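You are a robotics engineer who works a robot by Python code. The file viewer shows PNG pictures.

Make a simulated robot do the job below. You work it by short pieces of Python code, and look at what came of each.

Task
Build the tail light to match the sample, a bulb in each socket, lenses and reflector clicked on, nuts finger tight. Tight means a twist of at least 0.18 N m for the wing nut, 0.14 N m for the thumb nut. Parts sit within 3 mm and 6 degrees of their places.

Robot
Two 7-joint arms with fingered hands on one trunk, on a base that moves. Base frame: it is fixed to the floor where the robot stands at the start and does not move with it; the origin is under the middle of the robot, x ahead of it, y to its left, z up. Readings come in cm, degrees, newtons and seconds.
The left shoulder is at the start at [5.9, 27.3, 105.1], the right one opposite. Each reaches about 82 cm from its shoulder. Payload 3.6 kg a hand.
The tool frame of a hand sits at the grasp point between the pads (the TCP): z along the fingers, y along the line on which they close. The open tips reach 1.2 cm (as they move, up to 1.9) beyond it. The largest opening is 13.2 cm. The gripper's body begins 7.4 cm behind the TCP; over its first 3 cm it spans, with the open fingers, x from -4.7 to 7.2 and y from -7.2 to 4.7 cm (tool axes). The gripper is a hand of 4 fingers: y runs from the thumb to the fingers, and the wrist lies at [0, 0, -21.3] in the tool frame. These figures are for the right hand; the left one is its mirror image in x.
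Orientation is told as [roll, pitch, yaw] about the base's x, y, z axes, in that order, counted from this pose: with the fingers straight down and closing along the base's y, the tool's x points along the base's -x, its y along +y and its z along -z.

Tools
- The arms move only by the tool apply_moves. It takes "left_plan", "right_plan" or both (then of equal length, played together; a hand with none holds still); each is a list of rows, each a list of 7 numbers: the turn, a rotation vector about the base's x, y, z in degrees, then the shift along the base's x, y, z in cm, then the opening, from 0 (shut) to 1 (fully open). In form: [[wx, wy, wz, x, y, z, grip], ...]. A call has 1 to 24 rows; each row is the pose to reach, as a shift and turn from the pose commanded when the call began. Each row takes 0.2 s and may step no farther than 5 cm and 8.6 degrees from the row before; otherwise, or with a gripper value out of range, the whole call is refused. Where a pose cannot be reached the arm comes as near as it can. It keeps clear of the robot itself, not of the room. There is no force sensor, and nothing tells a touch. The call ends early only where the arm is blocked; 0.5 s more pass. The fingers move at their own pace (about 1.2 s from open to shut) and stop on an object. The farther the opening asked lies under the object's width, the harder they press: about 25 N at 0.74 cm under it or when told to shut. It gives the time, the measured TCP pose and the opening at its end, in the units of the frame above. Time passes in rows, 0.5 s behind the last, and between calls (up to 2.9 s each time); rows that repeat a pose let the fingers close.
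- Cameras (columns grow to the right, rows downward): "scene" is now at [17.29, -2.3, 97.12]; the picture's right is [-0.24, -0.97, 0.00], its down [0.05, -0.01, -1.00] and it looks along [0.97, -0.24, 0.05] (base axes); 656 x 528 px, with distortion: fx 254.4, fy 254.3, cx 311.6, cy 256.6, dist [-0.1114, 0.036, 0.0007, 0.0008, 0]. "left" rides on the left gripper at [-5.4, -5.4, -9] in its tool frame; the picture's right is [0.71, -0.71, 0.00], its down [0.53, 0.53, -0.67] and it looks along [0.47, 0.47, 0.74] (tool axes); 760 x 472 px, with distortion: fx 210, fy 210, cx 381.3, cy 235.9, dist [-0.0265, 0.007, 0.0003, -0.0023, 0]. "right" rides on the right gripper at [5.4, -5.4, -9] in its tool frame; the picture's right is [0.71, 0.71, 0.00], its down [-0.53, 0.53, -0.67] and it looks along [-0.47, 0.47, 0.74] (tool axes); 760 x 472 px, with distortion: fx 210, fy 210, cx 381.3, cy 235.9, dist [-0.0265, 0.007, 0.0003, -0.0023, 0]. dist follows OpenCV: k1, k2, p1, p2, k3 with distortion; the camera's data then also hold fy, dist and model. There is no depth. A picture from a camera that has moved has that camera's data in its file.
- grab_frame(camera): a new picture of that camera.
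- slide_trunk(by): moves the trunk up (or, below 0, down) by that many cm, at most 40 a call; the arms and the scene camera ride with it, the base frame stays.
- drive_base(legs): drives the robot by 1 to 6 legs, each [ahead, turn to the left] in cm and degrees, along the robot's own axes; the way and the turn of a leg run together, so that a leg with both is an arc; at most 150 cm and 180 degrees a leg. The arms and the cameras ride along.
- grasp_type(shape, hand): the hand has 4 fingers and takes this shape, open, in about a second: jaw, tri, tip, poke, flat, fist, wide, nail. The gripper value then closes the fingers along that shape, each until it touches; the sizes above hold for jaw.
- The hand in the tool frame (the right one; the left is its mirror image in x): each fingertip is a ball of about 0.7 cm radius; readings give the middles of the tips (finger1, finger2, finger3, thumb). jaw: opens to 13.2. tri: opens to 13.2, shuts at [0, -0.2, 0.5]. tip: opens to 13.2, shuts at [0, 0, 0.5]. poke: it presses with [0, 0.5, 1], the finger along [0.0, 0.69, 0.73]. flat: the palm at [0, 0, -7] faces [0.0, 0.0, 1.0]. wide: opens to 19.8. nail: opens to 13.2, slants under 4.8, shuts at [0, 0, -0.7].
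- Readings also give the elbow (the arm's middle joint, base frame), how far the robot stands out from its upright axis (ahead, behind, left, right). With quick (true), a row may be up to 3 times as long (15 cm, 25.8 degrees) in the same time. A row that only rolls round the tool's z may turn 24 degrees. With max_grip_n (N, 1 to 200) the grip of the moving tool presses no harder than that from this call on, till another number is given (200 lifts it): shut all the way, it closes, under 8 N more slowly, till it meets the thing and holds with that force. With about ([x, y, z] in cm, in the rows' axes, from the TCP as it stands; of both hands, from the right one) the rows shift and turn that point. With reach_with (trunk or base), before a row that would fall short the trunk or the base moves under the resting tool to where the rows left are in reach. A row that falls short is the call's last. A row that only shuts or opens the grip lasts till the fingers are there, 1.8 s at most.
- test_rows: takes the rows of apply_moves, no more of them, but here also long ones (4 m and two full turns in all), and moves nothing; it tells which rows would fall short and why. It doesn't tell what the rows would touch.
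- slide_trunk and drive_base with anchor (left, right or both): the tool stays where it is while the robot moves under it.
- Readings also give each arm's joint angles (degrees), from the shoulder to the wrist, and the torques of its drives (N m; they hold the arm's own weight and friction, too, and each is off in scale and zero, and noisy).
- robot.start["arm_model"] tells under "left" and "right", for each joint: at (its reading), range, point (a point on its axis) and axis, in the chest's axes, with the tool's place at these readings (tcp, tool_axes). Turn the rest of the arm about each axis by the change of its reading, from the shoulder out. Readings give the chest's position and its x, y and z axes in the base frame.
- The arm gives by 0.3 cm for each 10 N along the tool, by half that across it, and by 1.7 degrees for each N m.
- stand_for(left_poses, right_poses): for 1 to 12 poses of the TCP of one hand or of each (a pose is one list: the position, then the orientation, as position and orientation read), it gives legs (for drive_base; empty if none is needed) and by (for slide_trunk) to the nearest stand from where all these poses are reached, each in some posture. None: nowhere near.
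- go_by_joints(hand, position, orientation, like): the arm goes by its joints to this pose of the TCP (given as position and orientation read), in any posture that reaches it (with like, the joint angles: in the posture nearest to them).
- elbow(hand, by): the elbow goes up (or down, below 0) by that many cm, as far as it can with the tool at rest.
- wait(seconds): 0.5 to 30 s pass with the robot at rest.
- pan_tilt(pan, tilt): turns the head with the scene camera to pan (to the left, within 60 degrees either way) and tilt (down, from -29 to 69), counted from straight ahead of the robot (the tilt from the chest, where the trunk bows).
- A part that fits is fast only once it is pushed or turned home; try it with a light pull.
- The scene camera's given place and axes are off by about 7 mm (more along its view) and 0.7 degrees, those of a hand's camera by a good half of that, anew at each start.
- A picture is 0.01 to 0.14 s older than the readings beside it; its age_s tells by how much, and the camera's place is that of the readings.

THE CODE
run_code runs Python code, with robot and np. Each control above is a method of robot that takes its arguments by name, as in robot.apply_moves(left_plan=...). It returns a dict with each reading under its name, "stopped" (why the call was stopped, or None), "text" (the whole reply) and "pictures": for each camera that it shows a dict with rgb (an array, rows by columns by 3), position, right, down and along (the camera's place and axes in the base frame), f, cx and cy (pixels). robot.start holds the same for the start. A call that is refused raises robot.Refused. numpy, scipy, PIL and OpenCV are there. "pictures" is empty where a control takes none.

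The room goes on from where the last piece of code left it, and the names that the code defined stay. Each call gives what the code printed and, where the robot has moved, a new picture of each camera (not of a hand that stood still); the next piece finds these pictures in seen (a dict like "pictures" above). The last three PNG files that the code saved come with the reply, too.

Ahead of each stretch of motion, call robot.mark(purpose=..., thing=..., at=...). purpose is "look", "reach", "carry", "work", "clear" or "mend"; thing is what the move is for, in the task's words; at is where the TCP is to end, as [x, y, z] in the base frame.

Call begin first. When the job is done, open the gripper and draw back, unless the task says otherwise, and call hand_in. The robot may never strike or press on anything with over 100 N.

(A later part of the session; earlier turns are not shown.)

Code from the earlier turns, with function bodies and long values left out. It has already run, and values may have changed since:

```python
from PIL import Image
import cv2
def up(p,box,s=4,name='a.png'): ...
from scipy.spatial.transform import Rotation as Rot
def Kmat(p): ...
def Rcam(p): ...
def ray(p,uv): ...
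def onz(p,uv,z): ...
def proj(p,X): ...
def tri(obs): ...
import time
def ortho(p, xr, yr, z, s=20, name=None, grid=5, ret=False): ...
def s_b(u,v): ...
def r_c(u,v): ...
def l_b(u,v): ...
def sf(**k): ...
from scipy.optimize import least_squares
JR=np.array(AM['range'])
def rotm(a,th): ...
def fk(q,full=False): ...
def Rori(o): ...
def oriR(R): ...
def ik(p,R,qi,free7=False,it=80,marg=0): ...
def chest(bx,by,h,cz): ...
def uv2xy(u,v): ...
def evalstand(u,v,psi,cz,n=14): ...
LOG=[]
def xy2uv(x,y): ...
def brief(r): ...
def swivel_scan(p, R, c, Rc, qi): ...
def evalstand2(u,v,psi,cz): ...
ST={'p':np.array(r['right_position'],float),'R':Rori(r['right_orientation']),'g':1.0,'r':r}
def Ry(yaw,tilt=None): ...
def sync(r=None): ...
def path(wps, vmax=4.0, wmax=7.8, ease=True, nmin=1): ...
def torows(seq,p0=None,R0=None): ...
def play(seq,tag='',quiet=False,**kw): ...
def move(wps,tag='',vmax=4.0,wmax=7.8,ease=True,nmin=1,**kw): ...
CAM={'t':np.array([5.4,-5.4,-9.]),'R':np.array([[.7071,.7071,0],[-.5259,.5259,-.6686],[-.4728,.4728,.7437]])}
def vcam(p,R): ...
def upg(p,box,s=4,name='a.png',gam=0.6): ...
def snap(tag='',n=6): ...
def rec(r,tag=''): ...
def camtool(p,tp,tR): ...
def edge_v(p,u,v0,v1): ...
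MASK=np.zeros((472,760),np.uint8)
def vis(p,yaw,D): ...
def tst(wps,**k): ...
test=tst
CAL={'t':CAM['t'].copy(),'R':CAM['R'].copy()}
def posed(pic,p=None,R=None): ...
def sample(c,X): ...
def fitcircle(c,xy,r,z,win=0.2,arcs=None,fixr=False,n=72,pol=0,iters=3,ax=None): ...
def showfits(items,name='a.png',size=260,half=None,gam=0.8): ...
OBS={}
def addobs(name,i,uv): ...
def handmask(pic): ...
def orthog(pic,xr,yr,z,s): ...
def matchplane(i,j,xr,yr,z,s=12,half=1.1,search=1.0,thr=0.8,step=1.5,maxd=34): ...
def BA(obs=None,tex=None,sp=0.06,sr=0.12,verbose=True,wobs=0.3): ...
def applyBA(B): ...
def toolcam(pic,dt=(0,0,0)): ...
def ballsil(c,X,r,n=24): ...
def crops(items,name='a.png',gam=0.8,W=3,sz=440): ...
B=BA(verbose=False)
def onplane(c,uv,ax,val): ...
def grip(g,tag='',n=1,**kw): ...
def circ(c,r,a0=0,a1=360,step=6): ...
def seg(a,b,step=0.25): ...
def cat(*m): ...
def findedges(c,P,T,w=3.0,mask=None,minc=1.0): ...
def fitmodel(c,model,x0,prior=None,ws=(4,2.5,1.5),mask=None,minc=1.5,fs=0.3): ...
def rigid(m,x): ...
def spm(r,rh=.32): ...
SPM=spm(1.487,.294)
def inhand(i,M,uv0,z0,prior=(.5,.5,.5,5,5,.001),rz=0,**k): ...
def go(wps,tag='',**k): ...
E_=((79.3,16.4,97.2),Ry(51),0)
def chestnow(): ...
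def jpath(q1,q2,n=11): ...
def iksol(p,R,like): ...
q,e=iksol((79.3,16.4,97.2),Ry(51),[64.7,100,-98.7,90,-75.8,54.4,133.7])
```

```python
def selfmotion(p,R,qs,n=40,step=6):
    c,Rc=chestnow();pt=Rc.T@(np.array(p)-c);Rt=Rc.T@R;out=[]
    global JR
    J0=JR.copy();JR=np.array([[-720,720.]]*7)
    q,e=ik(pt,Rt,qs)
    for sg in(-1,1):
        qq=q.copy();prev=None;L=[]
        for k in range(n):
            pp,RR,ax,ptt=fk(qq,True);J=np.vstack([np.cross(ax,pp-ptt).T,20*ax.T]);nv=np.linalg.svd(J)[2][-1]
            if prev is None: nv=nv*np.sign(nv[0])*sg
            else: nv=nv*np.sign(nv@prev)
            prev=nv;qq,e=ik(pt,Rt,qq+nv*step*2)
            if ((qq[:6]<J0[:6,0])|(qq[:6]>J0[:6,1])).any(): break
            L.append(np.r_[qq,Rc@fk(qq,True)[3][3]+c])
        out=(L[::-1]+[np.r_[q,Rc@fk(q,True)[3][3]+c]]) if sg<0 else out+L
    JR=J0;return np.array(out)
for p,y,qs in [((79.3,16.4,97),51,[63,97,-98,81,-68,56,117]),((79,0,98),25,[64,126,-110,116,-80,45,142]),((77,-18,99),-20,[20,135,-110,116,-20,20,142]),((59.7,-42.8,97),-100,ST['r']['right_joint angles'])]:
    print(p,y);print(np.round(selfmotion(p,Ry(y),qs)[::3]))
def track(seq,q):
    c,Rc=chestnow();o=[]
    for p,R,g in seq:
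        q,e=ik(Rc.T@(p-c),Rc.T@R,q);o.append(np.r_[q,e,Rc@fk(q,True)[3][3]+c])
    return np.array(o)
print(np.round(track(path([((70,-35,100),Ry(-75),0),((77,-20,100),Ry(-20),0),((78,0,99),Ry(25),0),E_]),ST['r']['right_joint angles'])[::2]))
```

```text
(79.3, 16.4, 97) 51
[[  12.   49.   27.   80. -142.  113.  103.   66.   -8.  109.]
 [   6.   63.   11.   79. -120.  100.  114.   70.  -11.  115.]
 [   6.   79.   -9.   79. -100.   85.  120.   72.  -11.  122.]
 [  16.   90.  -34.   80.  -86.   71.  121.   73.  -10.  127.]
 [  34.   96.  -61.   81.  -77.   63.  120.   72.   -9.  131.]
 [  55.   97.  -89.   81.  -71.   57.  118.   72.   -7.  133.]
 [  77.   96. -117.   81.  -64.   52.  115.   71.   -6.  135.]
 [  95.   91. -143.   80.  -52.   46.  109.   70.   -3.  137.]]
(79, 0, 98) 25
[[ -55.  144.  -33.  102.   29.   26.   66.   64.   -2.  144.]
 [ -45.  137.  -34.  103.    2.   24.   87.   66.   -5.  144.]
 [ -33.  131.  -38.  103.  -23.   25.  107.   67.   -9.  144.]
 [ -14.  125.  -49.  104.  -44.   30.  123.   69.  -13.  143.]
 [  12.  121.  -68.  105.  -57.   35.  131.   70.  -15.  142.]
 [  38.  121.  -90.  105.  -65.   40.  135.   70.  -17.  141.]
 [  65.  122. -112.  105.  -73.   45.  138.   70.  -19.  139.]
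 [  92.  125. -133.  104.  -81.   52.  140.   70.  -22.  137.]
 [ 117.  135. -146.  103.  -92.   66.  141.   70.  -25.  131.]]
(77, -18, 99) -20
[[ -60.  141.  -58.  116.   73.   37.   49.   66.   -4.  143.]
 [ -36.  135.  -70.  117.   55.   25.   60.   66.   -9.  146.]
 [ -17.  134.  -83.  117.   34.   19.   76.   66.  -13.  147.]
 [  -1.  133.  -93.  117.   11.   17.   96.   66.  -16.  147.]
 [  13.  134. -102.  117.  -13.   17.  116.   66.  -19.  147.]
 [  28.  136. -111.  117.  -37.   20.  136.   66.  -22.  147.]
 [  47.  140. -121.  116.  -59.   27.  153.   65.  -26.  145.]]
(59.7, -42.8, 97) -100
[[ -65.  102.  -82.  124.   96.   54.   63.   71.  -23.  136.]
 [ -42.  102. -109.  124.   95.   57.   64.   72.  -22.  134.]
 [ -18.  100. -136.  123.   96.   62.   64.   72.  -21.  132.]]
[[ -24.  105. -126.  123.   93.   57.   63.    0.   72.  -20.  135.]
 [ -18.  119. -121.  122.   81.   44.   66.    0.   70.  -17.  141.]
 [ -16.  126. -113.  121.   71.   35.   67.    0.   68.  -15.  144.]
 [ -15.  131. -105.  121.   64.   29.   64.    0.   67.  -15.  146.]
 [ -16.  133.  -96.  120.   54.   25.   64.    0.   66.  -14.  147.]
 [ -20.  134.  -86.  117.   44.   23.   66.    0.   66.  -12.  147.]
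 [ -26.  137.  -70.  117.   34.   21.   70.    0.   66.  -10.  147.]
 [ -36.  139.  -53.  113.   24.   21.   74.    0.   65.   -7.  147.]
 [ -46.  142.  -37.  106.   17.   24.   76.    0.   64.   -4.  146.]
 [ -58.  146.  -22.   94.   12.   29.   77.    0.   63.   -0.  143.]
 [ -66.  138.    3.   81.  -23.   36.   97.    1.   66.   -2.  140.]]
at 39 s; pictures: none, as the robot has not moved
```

```python
q_=ST['r']['right_joint angles']
def cand(x1,z1,tx,ty,yA,yB,x2=80):
    return [((x1-6,-35,z1),Ry(yA,(tx*.6,ty*.6,0)),0),((x1,-20,z1),Ry((yA+yB)/2,(tx,ty,0)),0),((x2,-2,(z1+97)/2+1),Ry(yB,(tx*.4,ty*.4,0)),0),E_]
for args in [(77,100,0,0,-75,25),(82,99,0,0,-75,25),(76,100,0,20,-75,25,77),(76,100,0,-20,-75,25,77),(77,100,20,0,-75,25),(77,100,-20,0,-75,25),(77,112,0,0,-75,25),(82,99,0,0,-100,51),(78,100,0,20,-100,51,77),(70,100,0,35,-90,51,72)]:
    w=cand(*args);T=track(path(w),q_);print(args,len(T),np.round(T[[len(T)//2,-5,-1],:8]).tolist());test(w)
```

```text
(77, 100, 0, 0, -75, 25) 22 [[-24.0, 136.0, -74.0, 116.0, 35.0, 22.0, 73.0, 0.0], [-51.0, 141.0, -30.0, 98.0, 9.0, 28.0, 78.0, 0.0], [-66.0, 145.0, -3.0, 80.0, -8.0, 33.0, 86.0, 2.0]]
TEST 22 right hand would fall short: row 21, 22 (row 21: joint 1 at its end (1 is at the shoulder); short by 0.4 cm and 1.0 degrees; another posture of the arm reaches the last pose; with reach_with the robot looks for a place from which the rows are in reach)
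(82, 99, 0, 0, -75, 25) 23 [[-19.0, 130.0, -81.0, 105.0, 27.0, 26.0, 85.0, 0.0], [-45.0, 136.0, -29.0, 98.0, -8.0, 28.0, 91.0, 0.0], [-66.0, 145.0, -3.0, 80.0, -8.0, 33.0, 86.0, 2.0]]
TEST 23 right hand would fall short: row 22, 23 (row 22: joint 1 at its end (1 is at the shoulder); short by 0.5 cm and 1.0 degrees; another posture of the arm reaches the last pose; with reach_with the robot looks for a place from which the rows are in reach)
(76, 100, 0, 20, -75, 25, 77) 23 [[-15.0, 129.0, -81.0, 103.0, 9.0, 44.0, 98.0, 0.0], [-29.0, 126.0, -32.0, 98.0, -31.0, 37.0, 108.0, 0.0], [-66.0, 139.0, 4.0, 81.0, -23.0, 35.0, 96.0, 2.0]]
TEST 23 right hand would fall short: row 22, 23 (row 22: joint 1 at its end (1 is at the shoulder); short by 0.6 cm and 1.0 degrees; another posture of the arm reaches the last pose; with reach_with the robot looks for a place from which the rows are in reach)
(76, 100, 0, -20, -75, 25, 77) 23 [[-24.0, 138.0, -77.0, 133.0, 138.0, 21.0, -28.0, 0.0], [-27.0, 130.0, -35.0, 109.0, 125.0, -25.0, -47.0, 0.0], [-66.0, 142.0, 1.0, 81.0, 164.0, -34.0, -89.0, 2.0]]
TEST 23 every row is in reach
(77, 100, 20, 0, -75, 25) 23 [[-10.0, 130.0, -98.0, 113.0, 59.0, 39.0, 43.0, 0.0], [-45.0, 137.0, -33.0, 100.0, 15.0, 25.0, 69.0, 0.0], [-66.0, 145.0, -3.0, 80.0, -8.0, 33.0, 86.0, 2.0]]
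TEST 23 right hand would fall short: row 23 (row 23: joint 1 at its end (1 is at the shoulder); short by 2.2 cm and 3.0 degrees; another posture of the arm reaches the last pose; with reach_with the robot looks for a place from which the rows are in reach)
(77, 100, -20, 0, -75, 25) 23 [[-54.0, 145.0, -50.0, 114.0, 23.0, 21.0, 100.0, 0.0], [-57.0, 146.0, -26.0, 94.0, 7.0, 32.0, 83.0, 0.0], [-66.0, 139.0, 5.0, 81.0, -24.0, 35.0, 97.0, 2.0]]
TEST 23 right hand would fall short: row 22, 23 (row 22: joint 1 at its end (1 is at the shoulder); short by 0.9 cm and 1.0 degrees; another posture of the arm reaches the last pose; with reach_with the robot looks for a place from which the rows are in reach)
(77, 112, 0, 0, -75, 25) 24 [[-5.0, 147.0, -92.0, 112.0, 11.0, 38.0, 93.0, 3.0], [19.0, 123.0, -65.0, 102.0, -57.0, 47.0, 125.0, 0.0], [28.0, 95.0, -53.0, 81.0, -79.0, 65.0, 120.0, 0.0]]
TEST 24 right hand would fall short: row 10, 11, 12, 13, 14, 15, 16, 17, 18, 19, 20, 21, 22, 23, 24 (row 10: joint 1, 2 at its end (1 is at the shoulder); short by 2.1 cm and 6.0 degrees; another posture of the arm reaches the last pose; with reach_with the robot looks for a place from which the rows are in reach)
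(82, 99, 0, 0, -100, 51) 30 [[-15.0, 130.0, -83.0, 105.0, 22.0, 26.0, 85.0, 0.0], [-40.0, 132.0, -29.0, 98.0, -21.0, 29.0, 82.0, 0.0], [-66.0, 145.0, -3.0, 80.0, -8.0, 33.0, 86.0, 2.0]]
TEST 24 right hand would fall short: row 23, 24 (row 23: joint 1 at its end (1 is at the shoulder); short by 0.4 cm and 0.0 degrees; another posture of the arm reaches the last pose; with reach_with the robot looks for a place from which the rows are in reach)
(78, 100, 0, 20, -100, 51, 77) 29 [[-10.0, 126.0, -86.0, 97.0, 6.0, 48.0, 99.0, 0.0], [-13.0, 122.0, -44.0, 100.0, -40.0, 39.0, 95.0, 0.0], [11.0, 87.0, -24.0, 80.0, -90.0, 76.0, 121.0, 0.0]]
TEST 24 every row is in reach
(70, 100, 0, 35, -90, 51, 72) 28 [[-7.0, 127.0, -83.0, 106.0, -1.0, 51.0, 95.0, 0.0], [-8.0, 121.0, -44.0, 103.0, -43.0, 41.0, 100.0, 0.0], [12.0, 88.0, -27.0, 80.0, -89.0, 74.0, 121.0, 0.0]]
TEST 24 every row is in reach
at 39 s; pictures: scene
```

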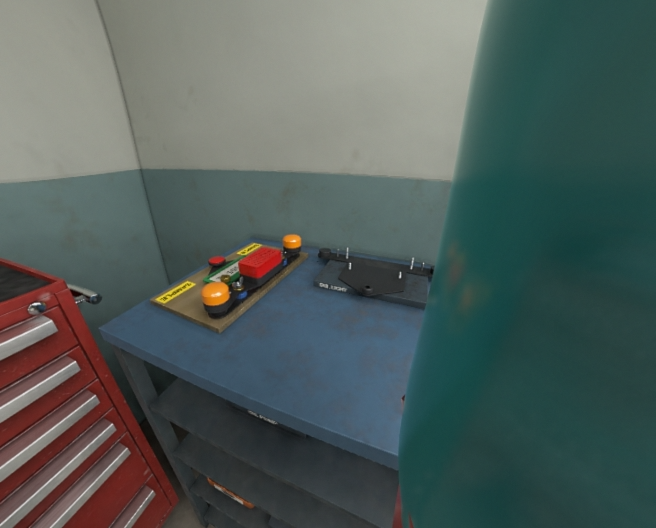

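```python
import itertools
def yawof(R): return np.degrees(np.arctan2(-R[1,0],-R[0,0]))
def resample(fn,vmax=4.4,wmax=8.2,N=120):
    S=np.linspace(0,1,N+1);Q=[fn(s) for s in S]
    d=[max(np.linalg.norm(Q[i+1][0]-Q[i][0])/vmax,np.degrees(np.arccos(np.clip((np.trace(Q[i+1][1]@Q[i][1].T)-1)/2,-1,1)))/wmax,1e-6) for i in range(N)]
    cum=np.r_[0,np.cumsum(d)];T=cum[-1];n=int(np.ceil(T+1));w=np.ones(n);w[0]=w[-1]=0.5
    return [fn(np.interp(t,cum,S)) for t in np.cumsum(w)/w.sum()*T]
def Rz_(a): return rotm(np.array([0,0,1.]),np.radians(a))
def Rv_(v):
    n=np.linalg.norm(v);return np.eye(3) if n<1e-9 else rotm(np.array(v)/n,np.radians(n))
def arcfn(p1,dyaw,g1,bx,bz,tx,ty,R1=None):
    p0,R0,g0=ST['p'].copy(),ST['R'].copy(),ST['g'];p1=np.array(p1,float)
    ex=np.zeros(3) if R1 is None else Rot.from_matrix(R1@(Rz_(dyaw)@R0).T).as_rotvec(degrees=True)
    def fn(s):
        b=np.sin(np.pi*s)
        return (p0+(p1-p0)*s+np.array([bx*b,0,bz*b**0.6 if b>1e-9 else 0]),Rv_([tx*b,ty*b,0])@Rv_(ex*s)@Rz_(dyaw*s)@R0,g0+(g1-g0)*s)
    return fn
def planarc(p1,dyaw,g1=None,R1=None,q1goal=None,bxs=(0,4,8,12),bzs=(3,6),txs=(0,15),tys=(0,15,25,35,45),show=3):
    g1=ST['g'] if g1 is None else g1;res=[];q_=ST['r']['right_joint angles']
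    for bx,bz,tx,ty in itertools.product(bxs,bzs,txs,tys):
        seq=resample(arcfn(p1,dyaw,g1,bx,bz,tx,ty,R1),N=40)
        W=np.array([p-21.3*R[:,2] for p,R,g in seq]);v=xy2uv(W[:,0],W[:,1])[1].max()
        if v>max(44,xy2uv(*W[-1,:2])[1]+.3,xy2uv(*W[0,:2])[1]+.3): continue
        T=track(seq,q_)
        if T[:,7].max()>0.1: continue
        marg=np.minimum(T[:,:7]-JR[:,0],JR[:,1]-T[:,:7]);m=marg[2:].min();sing=np.abs(T[:,5]).min()
        cost=len(seq)+0.6*max(0,12-m)+0.4*max(0,28-sing)+0.03*(abs(ty)+abs(tx))+(0 if q1goal is None else 0.15*max(0,q1goal-T[-1,0]))+(20 if T[-1,5]<0 else 0)
        res.append((cost,(bx,bz,tx,ty),seq,T,m,sing))
    res.sort(key=lambda x:x[0])
    for c_,a,seq,T,m,sing in res[:show]: print(round(c_,1),a,len(seq),'marg %.0f sing %.0f'%(m,sing),np.round(T[-1,:7]),'elbow zmin %.0f'%T[:,10].min())
    return res
def tseq(seq):
    s2=seq if len(seq)<=24 else [seq[i] for i in np.unique(np.round(np.linspace(0,len(seq)-1,24)).astype(int))]
    t=robot.test_rows(right_plan=torows(s2));ok=t['text'].startswith('every row is in reach')
    if not ok: print(t['text'].split('\nright fingertips')[0])
    return ok
t0=time.time();res=planarc((79.3,16.4,97.2),151,q1goal=30,show=8);print(time.time()-t0,tseq(res[0][2]))
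```

```text
26.2 (0, 3, 15, 25) 22 marg 18 sing 39 [ 10.  87. -23.  80. -91.  76. 121.] elbow zmin 125
6.949180364608765 True
at 39 s; pictures: scene
```

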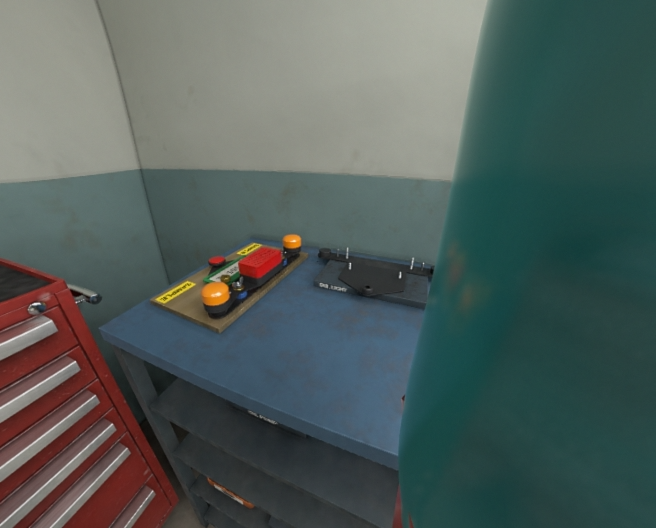

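```python
seq=res[0][2]
W=np.array([p-21.3*R[:,2] for p,R,g in seq]);print(xy2uv(W[:,0],W[:,1])[1].round(1))
robot.mark(purpose='carry',thing='first spacer',at=[79.3,16.4,91])
r=play(seq,'sp1_over')
f=inhand(len(LOG)-1,SPM,(383,228),.3)
upg(LOG[-1],(230,60,530,300),4,'a.png',0.7)
```

```text
[17.4 19.7 22.1 24.3 26.5 28.7 30.7 32.6 34.4 36.  37.5 38.7 39.7 40.6 41.2 41.6 41.9 42.1 42.2 42.2 42.2 42.1]
t 44.1 stop None pos [79.32, 16.16, 97.27] ori [-0.2, 0.1, 51.0] open 2.46 jaw
   q [9.4, 88.2, -22.5, 80.8, -89.6, 76.3, 121.4] tau [5.16, 14.19, 5.46, 0.31, -0.07, -0.11, 0.03] elb [72.54, -11.14, 125.55] chest [13.11, -16.13, 127.02]
   err [ 0.02 -0.24  0.07] [-0.2  -0.09  0.  ] pic 8
inhand 8 [-0.17  0.33  0.66 -0.38  1.02  0.  ] [0.02 0.02 0.03 0.7  0.82 0.  ] 0.14 0.85
at 44 s; pictures: scene, right, a.png
```

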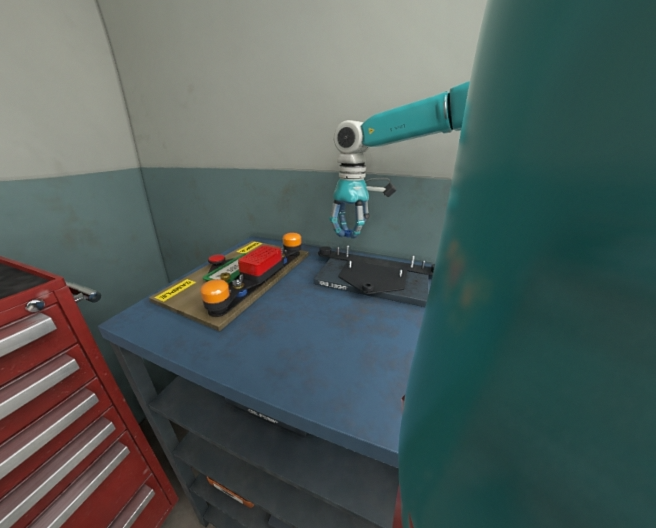

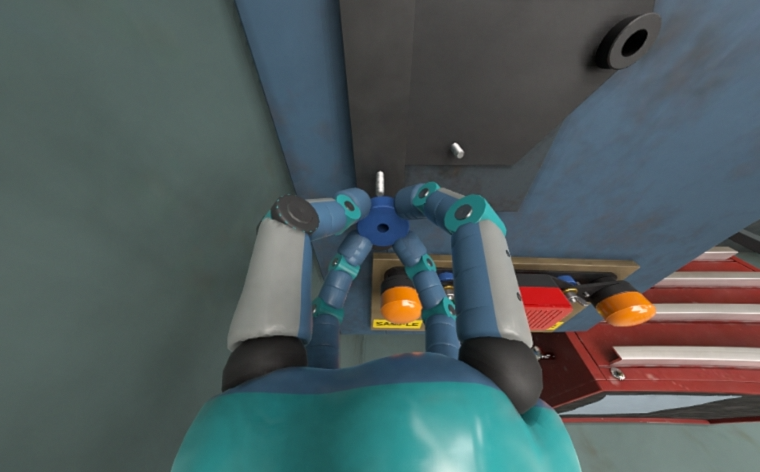

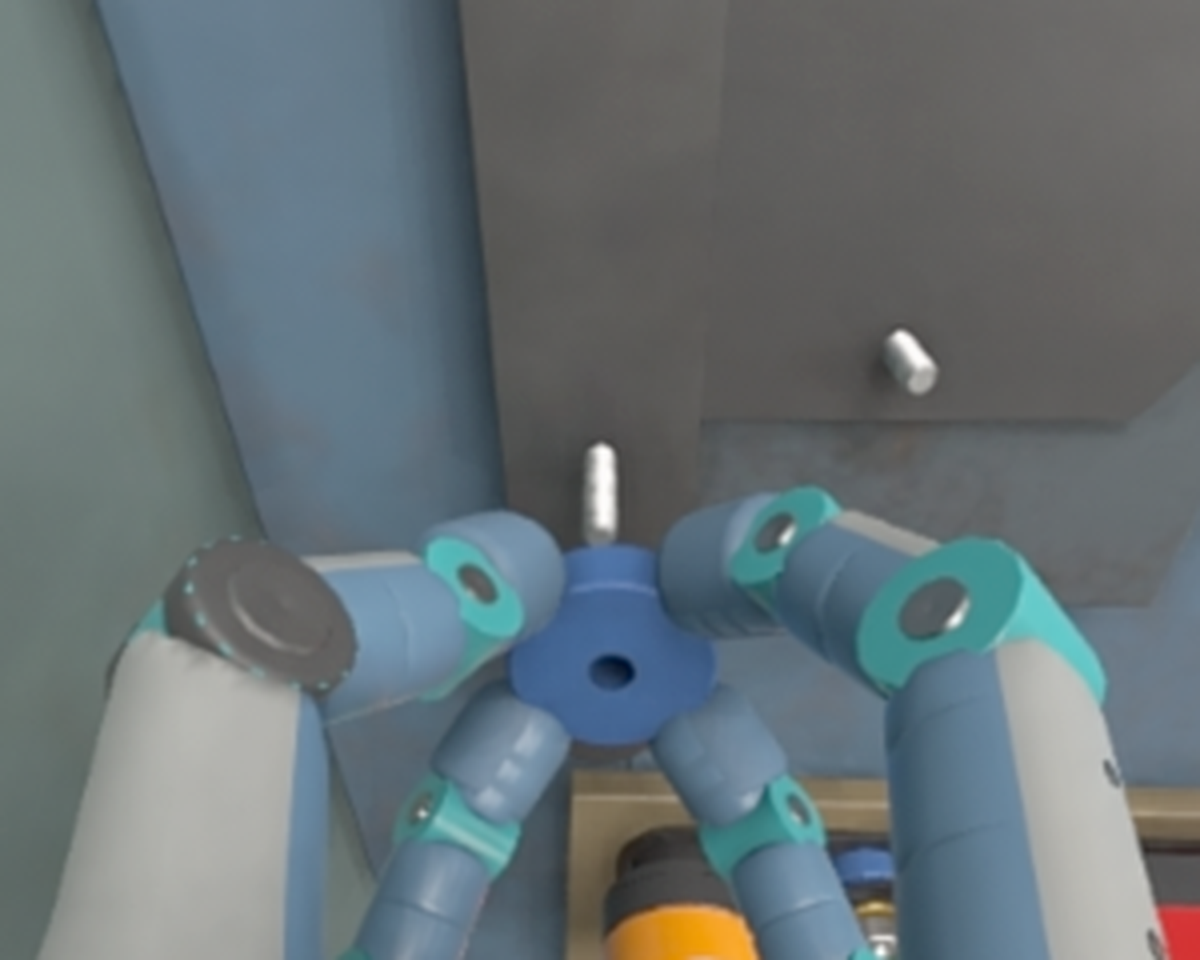

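```python
crops([(LOG[5],(440,182),14),(LOG[5],(332,193),14),(LOG[5],(438,272),14),(LOG[5],(326,270),14),(LOG[5],(481,205),14),(LOG[5],(453,318),14),(LOG[5],(311,318),14),(LOG[5],(278,202),18)],'a.png',W=4,sz=340)
crops([(LOG[2],(509,137),14),(LOG[2],(252,137),14),(LOG[2],(461,293),14),(LOG[2],(301,295),14),(LOG[2],(518,195),16),(LOG[2],(460,326),14),(LOG[2],(303,326),14),(LOG[2],(247,194),20)],'b.png',W=4,sz=340)
```

```text
at 44 s; pictures: a.png, b.png
```

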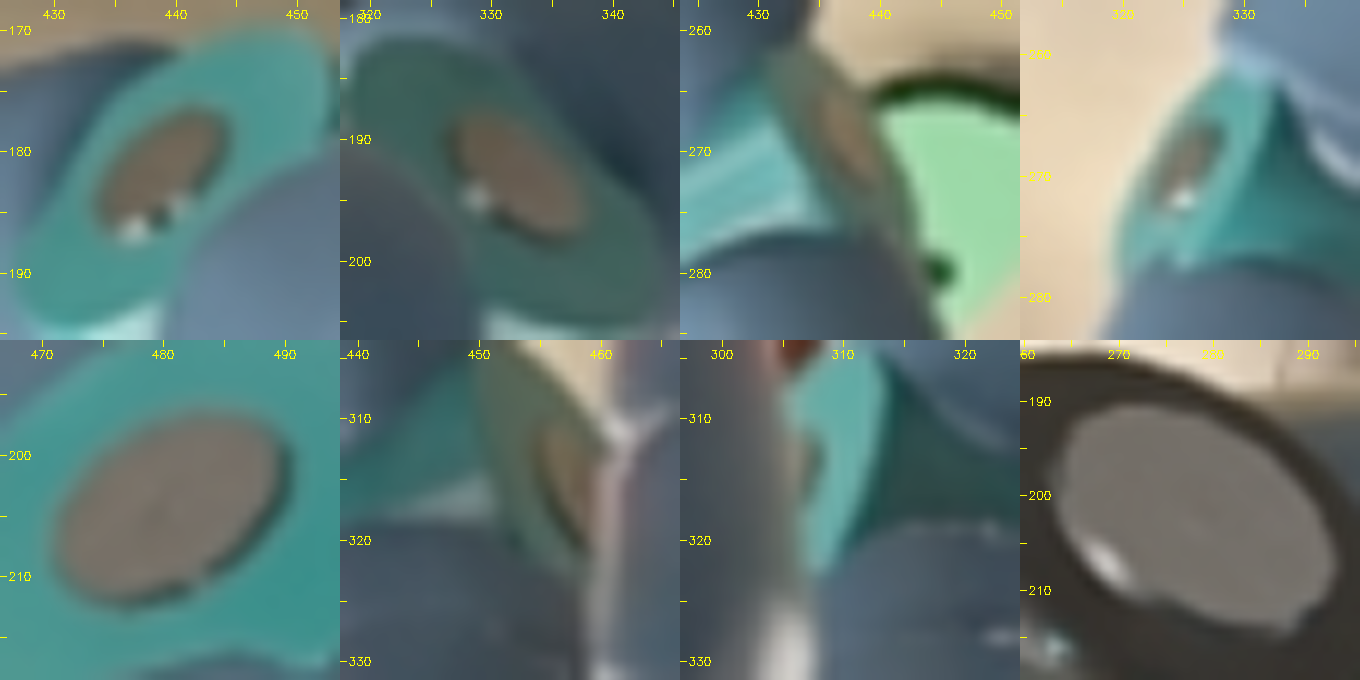

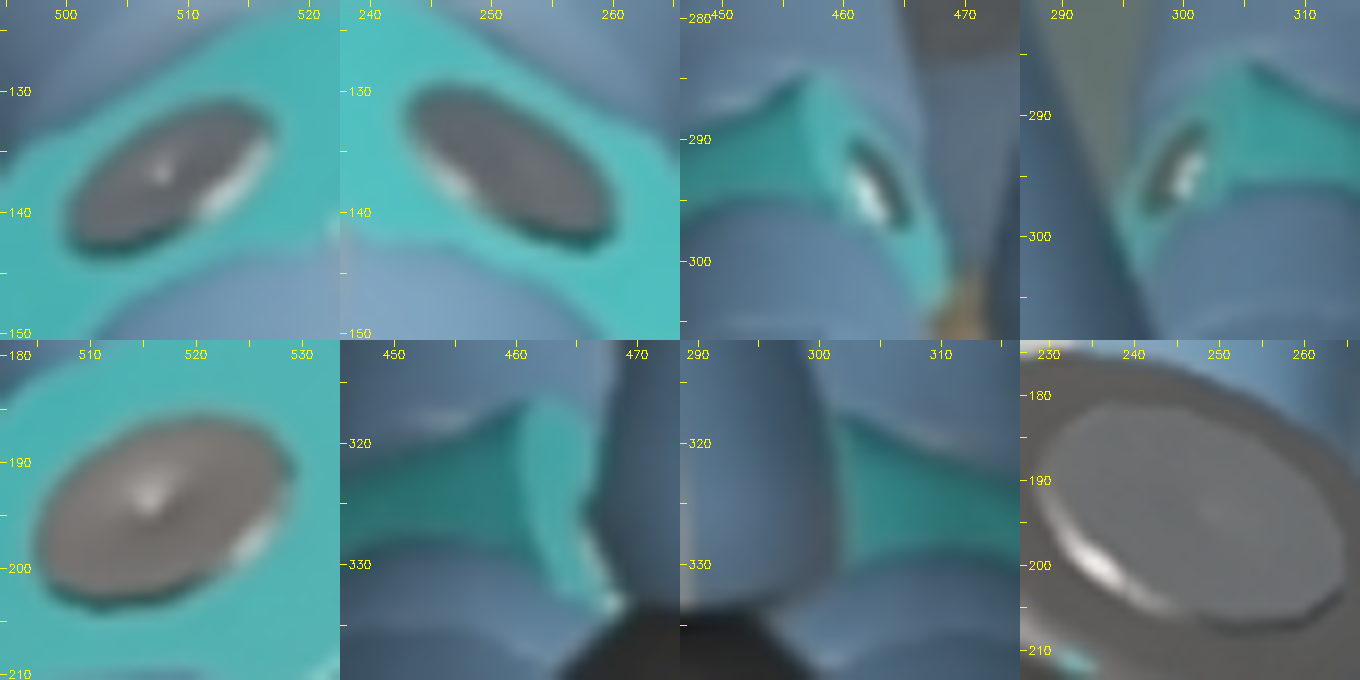

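```python
def refit(i,lst,show=None,**k):
    c=posed(LOG[i]);it=[]
    for nm,X,r0 in lst:
        f=fitcircle(c,X[:2],r0,X[2],k.get('win',.2),pol=k.get('pol',1));it.append((c,f));addobs(nm,i,f['uv']);print(i,nm,f['c'],round(f['r'],3),round(f['mad'],3))
    return it
X=B['X'];it=[]
it+=refit(4,[('w1',(49.55,-41.2,88.44),.33)])
it+=refit(5,[('w1',(49.55,-41.2,88.44),.33),('sp2',(51.2,-49.3,89.36),.33)])
LOG[6]['ep']=LOG[6]['cp']+[-.15,-.15,.17];LOG[6]['eR']=Rot.from_rotvec([-.2,.3,0],degrees=True).as_matrix()@LOG[6]['cR']
for i in(6,7):
    it+=refit(i,[('earF',X['earF'],.34),('sockH',X['sockH'],.59),('th1',X['th1'],.33),('w1',(49.55,-41.2,88.44),.33)]+([('sp2',(51.2,-49.3,89.36),.33)] if i==7 else []))
it+=refit(6,[('sp1in6',X['sp1'],.32)])
it+=refit(8,[('boss',X['boss'],.53)])
showfits(it)
crops([(LOG[8],(380,183),18),(LOG[8],(457,150),14),(LOG[8],(383,227),14)],'b.png')
```

```text
4 w1 [ 49.79 -41.07  88.44] 0.333 0.004
5 w1 [ 49.77 -41.13  88.44] 0.337 0.003
5 sp2 [ 51.4  -49.51  89.36] 0.318 0.009
6 earF [ 66.26 -33.98  88.65] 0.336 0.008
6 sockH [ 58.25 -34.86  89.89] 0.585 0.001
6 th1 [ 71.51 -29.74  89.59] 0.378 0.022
6 w1 [ 49.81 -41.21  88.44] 0.336 0.003
7 earF [ 66.23 -33.89  88.65] 0.357 0.005
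7 sockH [ 58.23 -34.76  89.89] 0.58 0.004
7 th1 [ 71.58 -29.63  89.59] 0.326 0.006
7 w1 [ 49.8  -41.08  88.44] 0.329 0.003
7 sp2 [ 51.41 -49.43  89.36] 0.309 0.005
6 sp1in6 [ 59.68 -42.88  89.36] 0.321 0.003
8 boss [66.44  7.1  90.75] 0.527 0.007
at 44 s; pictures: a.png, b.png
```

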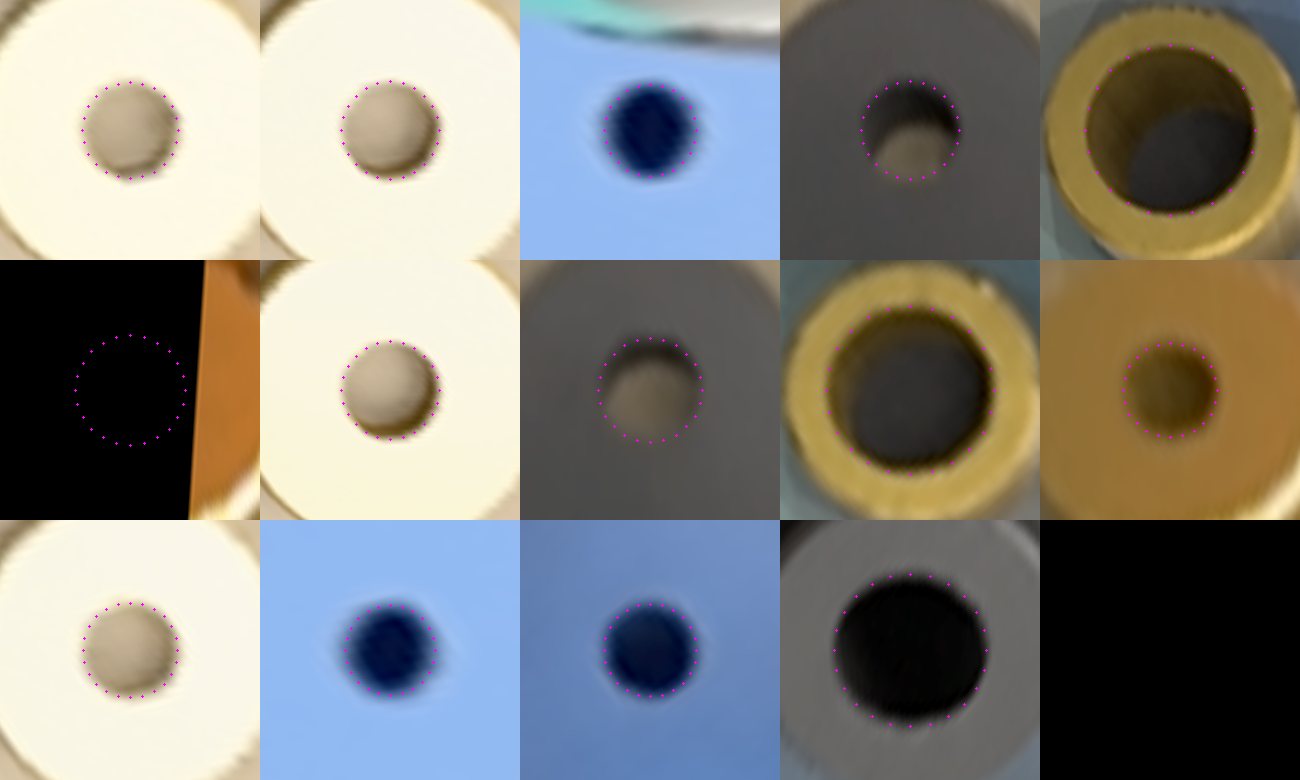

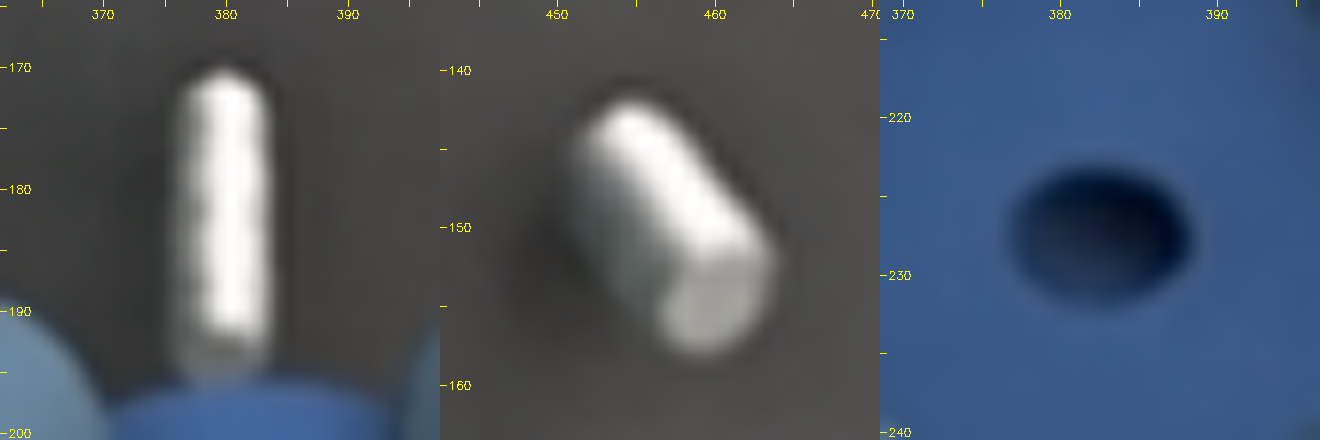

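```python
del OBS['th1'][6]
addobs('studL',8,(379.6,194.0));addobs('shL',8,(459.7,155.0))
OBS['sp1'][6]=OBS.pop('sp1in6')[6]
LOG[6]['cp0']=LOG[6]['cp'].copy();LOG[6]['cp']=LOG[6]['cp']+[-.1,-.1,.15];LOG[6]['cR']=Rot.from_rotvec([-.15,.3,0],degrees=True).as_matrix()@LOG[6]['cR']
B=BA(sp=0.08,sr=0.15);applyBA(B)
def intool(i,Xw): return LOG[i]['eR'].T@(np.array(Xw)-LOG[i]['ep'])
print('sp1 in pic 6',intool(6,B['X']['sp1']));print('stud in pic 8',intool(8,B['X']['studL']))
c=toolcam(LOG[8])
for z in(.2,.3,.4,.5): print(z,onplane(c,(382.6,227.5),2,z))
print(LOG[8]['r']['right_fingertips'])
```

```text
cam t [ 5.32 -5.33 -8.74] +- [0.11 0.11 0.3 ] rot [0.18 0.12 0.22] +- [0.15 0.16 0.24] table 87.6 cost 17.2 211
 pic 0 sample [-0.04 -0.01  0.03 -0.    0.    0.05] read [-0.03 -0.03  0.41]
 pic 1 fixA [ 0.02  0.08 -0.   -0.   -0.1   0.11] read [0.04 0.05 0.13]
 pic 2 fixB [-0.02 -0.03  0.03  0.02  0.03 -0.12] read [-0.16 -0.12  0.31]
 pic 3 partsA [ 0.06 -0.03  0.01  0.1  -0.06 -0.02] read [-0.1  -0.09  0.1 ]
 pic 4 partsB [-0.01 -0.    0.03 -0.02 -0.01  0.06] read [-0.11 -0.15  0.23]
 pic 5 sp1_hover [ 0.01  0.01 -0.05 -0.03 -0.04  0.03] read [ 0.05 -0.06  0.28]
 pic 6 sp1_grip [-0.06  0.05  0.01  0.01  0.01 -0.03] read [-0.08 -0.11  0.28]
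 pic 7 sp1_lift [ 0.02 -0.    0.02 -0.02  0.03  0.03] read [-0.01 -0.01  0.29]
 pic 8 sp1_over [ 0.02 -0.07 -0.11 -0.02 -0.   -0.08] read [ 0.02 -0.24  0.07]
  sp1 [ 59.68 -42.76  89.36] 4 max px 0.27
  th1 [ 71.56 -29.61  89.58] 4 max px 0.13
  earF [ 66.23 -33.89  88.66] 5 max px 0.20
  sockH [ 58.24 -34.76  89.9 ] 5 max px 0.09
  w2 [ 67.41 -58.    88.48] 3 max px 0.13
  w1 [ 49.78 -41.14  88.38] 4 max px 0.11
  boss [66.54  7.05 90.71] 3 max px 0.13
  studL [79.37 16.7  92.6 ] 3 max px 0.18
  shL [74.02 13.8  91.19] 3 max px 0.10
  pinL [79.09 19.22 91.69] 2 max px 0.04
  sp2 [ 51.42 -49.5   89.33] 2 max px 0.01
sp1 in pic 6 [0.09 0.15 0.45]
stud in pic 8 [-0.32  0.2   4.49]
0.2 [0.12 0.03 0.2 ]
0.3 [0.06 0.09 0.3 ]
0.4 [0.   0.15 0.4 ]
0.5 [-0.06  0.21  0.5 ]
[[1.95, 0.0, 0.42], [-0.05, 1.84, 0.49], [-1.8, 0.0, 0.5], [-0.01, -1.84, 0.5]]
at 44 s; pictures: none, as the robot has not moved
```

```python
def fingerchain(tip):
    tip=np.array(tip,float);rt=np.hypot(tip[0],tip[1]);d=np.array([tip[0],tip[1],0])/max(rt,1e-6)
    T=[0.7,1.85,2.78,5.96,7.25,10.5]
    dj=(np.interp(rt,T,[2.3,3.3,4.0,6.33,6.8,9.2]),np.interp(rt,T,[-.55,-.75,-1.0,-1.48,-1.48,-1.5])+tip[2]-.5)
    mj=(np.interp(rt,T,[3.9,4.6,5.0,6.05,5.85,7.3]),np.interp(rt,T,[-2.9,-3.25,-3.5,-4.16,-4.03,-4.3])+(tip[2]-.5)*.5)
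    return [tip,d*dj[0]+[0,0,dj[1]],d*mj[0]+[0,0,mj[1]],d*3.6+[0,0,-8.3]]
def fmask(pic,extra=(),pad=0.15):
    c=toolcam(pic);m=np.zeros((472,760),np.uint8)
    for tip in pic['r']['right_fingertips']:
        ch=fingerchain(tip)
        for k,(a,b) in enumerate(zip(ch[:-1],ch[1:])):
            rr=[.85,1.05,1.15][k]+pad
            pts_=np.vstack([ballsil(c,a,rr),ballsil(c,b,rr)]);cv2.fillConvexPoly(m,cv2.convexHull(pts_.clip(-3000,3000).astype(np.int32)),1)
    cv2.fillPoly(m,[np.array([(160,472),(195,385),(215,345),(550,340),(605,472)])],1)
    for P in extra: cv2.fillConvexPoly(m,cv2.convexHull(proj(c,P).clip(-3000,3000).astype(np.int32)),1)
    return m
FP=dict(x=80.2,y=8.45,z=89.55,th=6.6,bw=2.0,pw=7.1,px=10.5,tx=14.6,ty=1.0,xb=13.7,hb=1.15,rb=.53,rbo=1.08,yp=14.0,hp=1.25,rp=1.6,ys=8.0,hs=3.15,xs=5.6,yss=5.8,hss=1.7,yn=10.55,hn=2.2,by=12.0,bf=12.6,bt=.25,rs=.3,rn=.24)
FK=list(FP)
def F2W(P,Q,vec=False): return np.array(Q,float)@Rz_(P['th']).T+(0 if vec else np.array([P['x'],P['y'],P['z']]))
def W2F(P,Q): return (np.array(Q,float)-[P['x'],P['y'],P['z']])@Rz_(P['th'])
def studm(cx,cy,z0,z1,r,cf,top=True,base=True):
    d=np.array([cf[0]-cx,cf[1]-cy]);L=np.linalg.norm(d);az=np.degrees(np.arctan2(d[1],d[0]));d/=L;n=np.array([-d[1],d[0]]);o=[]
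    def arc(z,rr,a0,a1,k):
        a=np.radians(np.linspace(a0,a1,k));return np.c_[cx+rr*np.cos(a),cy+rr*np.sin(a),np.full(k,z)],np.c_[-np.sin(a),np.cos(a),0*a]
    for sg in(-1,1):
        q=np.array([cx,cy])+sg*n*r;zz=np.linspace(z0+.15,z1-.2,8);o.append((np.c_[np.full(8,q[0]),np.full(8,q[1]),zz],np.tile([0,0,1.],(8,1))))
    if base: o.append(arc(z0,r,az-50,az+50,5))
    if top: o.append(arc(z1,r-.04,az+180-60,az+180+60,6))
    return cat(*o)
def segn(a,b,n):
    a=np.array(a,float);b=np.array(b,float);t=np.linspace(0,1,n)[:,None];return a+(b-a)*t,np.tile((b-a)/np.linalg.norm(b-a),(n,1))
def fixmodel(P,cam,parts=None):
    cf=W2F(P,cam);o={}
    o['back']=segn((P['bw'],-12,0),(P['bw'],12,0),40)
    for s,n in((1,'L'),(-1,'R')):
        o['front'+n]=segn((-P['bw'],s*(P['pw']+.4),0),(-P['bw'],s*12.8,0),12)
        o['side'+n]=segn((-P['bw']-.4,s*P['pw'],0),(-P['px']+.3,s*P['pw'],0),18)
        a=np.array([-P['px'],s*P['pw'],0]);b=np.array([-P['tx'],s*P['ty'],0]);o['slant'+n]=segn(a+(b-a)*.06,a+(b-a)*.75,14)
        o['bside'+n]=segn((-P['bw']-.6,s*P['by'],-P['bt']),(-P['bf']+.3,s*P['by'],-P['bt']),20)
        o['bfront'+n]=segn((-P['bf'],s*5.5,-P['bt']),(-P['bf'],s*(P['by']-.3),-P['bt']),12)
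        o['pad'+n]=circ((0,s*P['yp'],P['hp']),P['rp'],step=12)
        o['stud'+n]=studm(0,s*P['ys'],0,P['hs'],P['rs'],cf)
        o['sh'+n]=studm(-P['xs'],s*P['yss'],0,P['hss'],P['rs'],cf)
        o['pin'+n]=studm(0,s*P['yn'],0,P['hn'],P['rn'],cf)
    o['boss']=cat(circ((-P['xb'],0,P['hb']),P['rb'],step=15),circ((-P['xb'],0,P['hb']),P['rbo'],step=15))
    m=cat(*[v for k,v in o.items() if parts is None or k in parts]);return F2W(P,m[0]),F2W(P,m[1],True)
def camfrom(pic,p,R):
    c={k:pic[k] for k in('f','fy','cx','cy','dist','rgb')}
    if 'lin' not in pic: pic['lin']=np.sqrt(pic['rgb'].astype(np.float32)/255)*255
    c['lin']=pic['lin'];c['position']=p+R@CAL['t'];c['right'],c['down'],c['along']=CAL['R']@R.T;return c
def fastproj(C,M,X):
    c=(X-C)@M.T;x=c[:,0]/c[:,2];y=c[:,1]/c[:,2];r2=x*x+y*y;f=1-0.0265*r2+0.007*r2*r2
    return np.c_[210*(x*f+2*.0003*x*y-.0023*(r2+2*x*x))+381.3,210*(y*f+.0003*(r2+2*y*y)-2*.0023*x*y)+235.9]
FPARTS={}
def fixBA(ims,ws=(5,3,2,1.5),sp=0.07,sr=0.13,freecal=True,sig=0.6):
    global FP
    N=len(ims);nP=len(FK);x=np.r_[[FP[k] for k in FK],CAL['t']-CAM['t'],Rot.from_matrix(CAM['R'].T@CAL['R']).as_rotvec(degrees=True),np.concatenate([np.r_[LOG[i].get('ep',LOG[i]['cp'])-LOG[i]['cp'],Rot.from_matrix(LOG[i].get('eR',LOG[i]['cR'])@LOG[i]['cR'].T).as_rotvec(degrees=True)] for i in ims])];x0=x.copy()
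    def cams(x):
        t=CAM['t']+x[nP:nP+3];Rc=CAM['R']@Rv_(x[nP+3:nP+6]);d=x[nP+6:].reshape(N,6);o=[]
        for k,i in enumerate(ims):
            R=Rv_(d[k,3:])@LOG[i]['cR'];p=LOG[i]['cp']+d[k,:3];o.append((p+R@t,Rc@R.T,p,R))
        return t,Rc,o
    for w in ws:
        P=dict(zip(FK,x));t,Rc,cs=cams(x);D=[]
        for i,(C,M,p,R) in zip(ims,cs):
            c=camfrom(LOG[i],p,R);c['position']=C;c['right'],c['down'],c['along']=M
            if 'mask' not in LOG[i]: LOG[i]['mask']=fmask(LOG[i])
            Q,T=fixmodel(P,C,FPARTS.get(i));D.append(findedges(c,Q,T,w,LOG[i]['mask'],1.5))
        def f(x):
            P=dict(zip(FK,x));t,Rc,cs=cams(x);o=[]
            for i,(C,M,p,R),(E,n,ok,b) in zip(ims,cs,D):
                o.append(((fastproj(C,M,fixmodel(P,C,FPARTS.get(i))[0][ok])-E[ok])*n[ok]).sum(1)/sig)
            e=np.concatenate(o);k=0.4/sig;e=np.sign(e)*k*np.sqrt(np.log1p((e/k)**2))
            d=x[nP+6:].reshape(N,6)
            return np.r_[e,(x[:nP]-x0[:nP])/0.5,(x[nP:nP+3]-CALP[:3])/CALS[:3],(x[nP+3:nP+6]-CALP[3:])/CALS[3:],(d[:,:3]/sp).ravel(),(d[:,3:]/sr).ravel()]
        s=least_squares(f,x,max_nfev=12);x=s.x
    FP=dict(zip(FK,x[:nP]));t,Rc,cs=cams(x);sd=np.sqrt(np.diag(np.linalg.pinv(s.jac.T@s.jac)))
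    print({k:round(float(v),2) for k,v in FP.items()});print('cal',t,sd[nP:nP+3],x[nP+3:nP+6],sd[nP+3:nP+6])
    if freecal: CAL['t'],CAL['R']=t,Rc
    for k,i in enumerate(ims):
        LOG[i]['ep'],LOG[i]['eR']=cs[k][2:];print(' pic',i,LOG[i]['tag'],x[nP+6+6*k:nP+12+6*k],D[k][2].sum())
CALP=np.r_[CAL['t']-CAM['t'],Rot.from_matrix(CAM['R'].T@CAL['R']).as_rotvec(degrees=True)];CALS=np.array([.11,.11,.01,.16,.16,.24])
def drawfix(i,name,s=2,box=(0,0,760,472),gam=.6,extra=None):
    c=posed(LOG[i]);x0,y0,x1,y1=box;im=(255*(LOG[i]['rgb'][y0:y1,x0:x1]/255.)**gam).astype(np.uint8);im=cv2.resize(im,None,fx=s,fy=s,interpolation=cv2.INTER_CUBIC)
    Q=fixmodel(FP,c['position'],FPARTS.get(i))[0] if extra is None else extra
    cz=(Q-c['position'])@Rcam(c).T;Q=Q[(cz[:,2]>1)&(np.hypot(cz[:,0],cz[:,1])<2.4*cz[:,2])]
    for q in proj(c,Q):
        if 0<=q[0]<760 and 0<=q[1]<472: cv2.circle(im,(int((q[0]-x0+.5)*s),int((q[1]-y0+.5)*s)),1,(255,0,255) if not LOG[i].get('mask',MASK*0)[int(q[1]),int(q[0])] else (0,0,255),-1)
    Image.fromarray(im).save(name)
cyl=lambda c,r,h:np.vstack([circ(c,r,step=20)[0],circ((c[0],c[1],c[2]+h),r,step=20)[0]])
LOG[8]['mask']=fmask(LOG[8],[cyl((0,.1,.35),1.6,1.05)])
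for i in(1,2): LOG[i]['mask']=fmask(LOG[i])
drawfix(1,'a.png',3,(240,0,580,290));drawfix(2,'b.png',3,(240,70,580,340));drawfix(8,'c.png',3,(300,0,700,290))
```

```text
at 44 s; pictures: a.png, b.png, c.png
```

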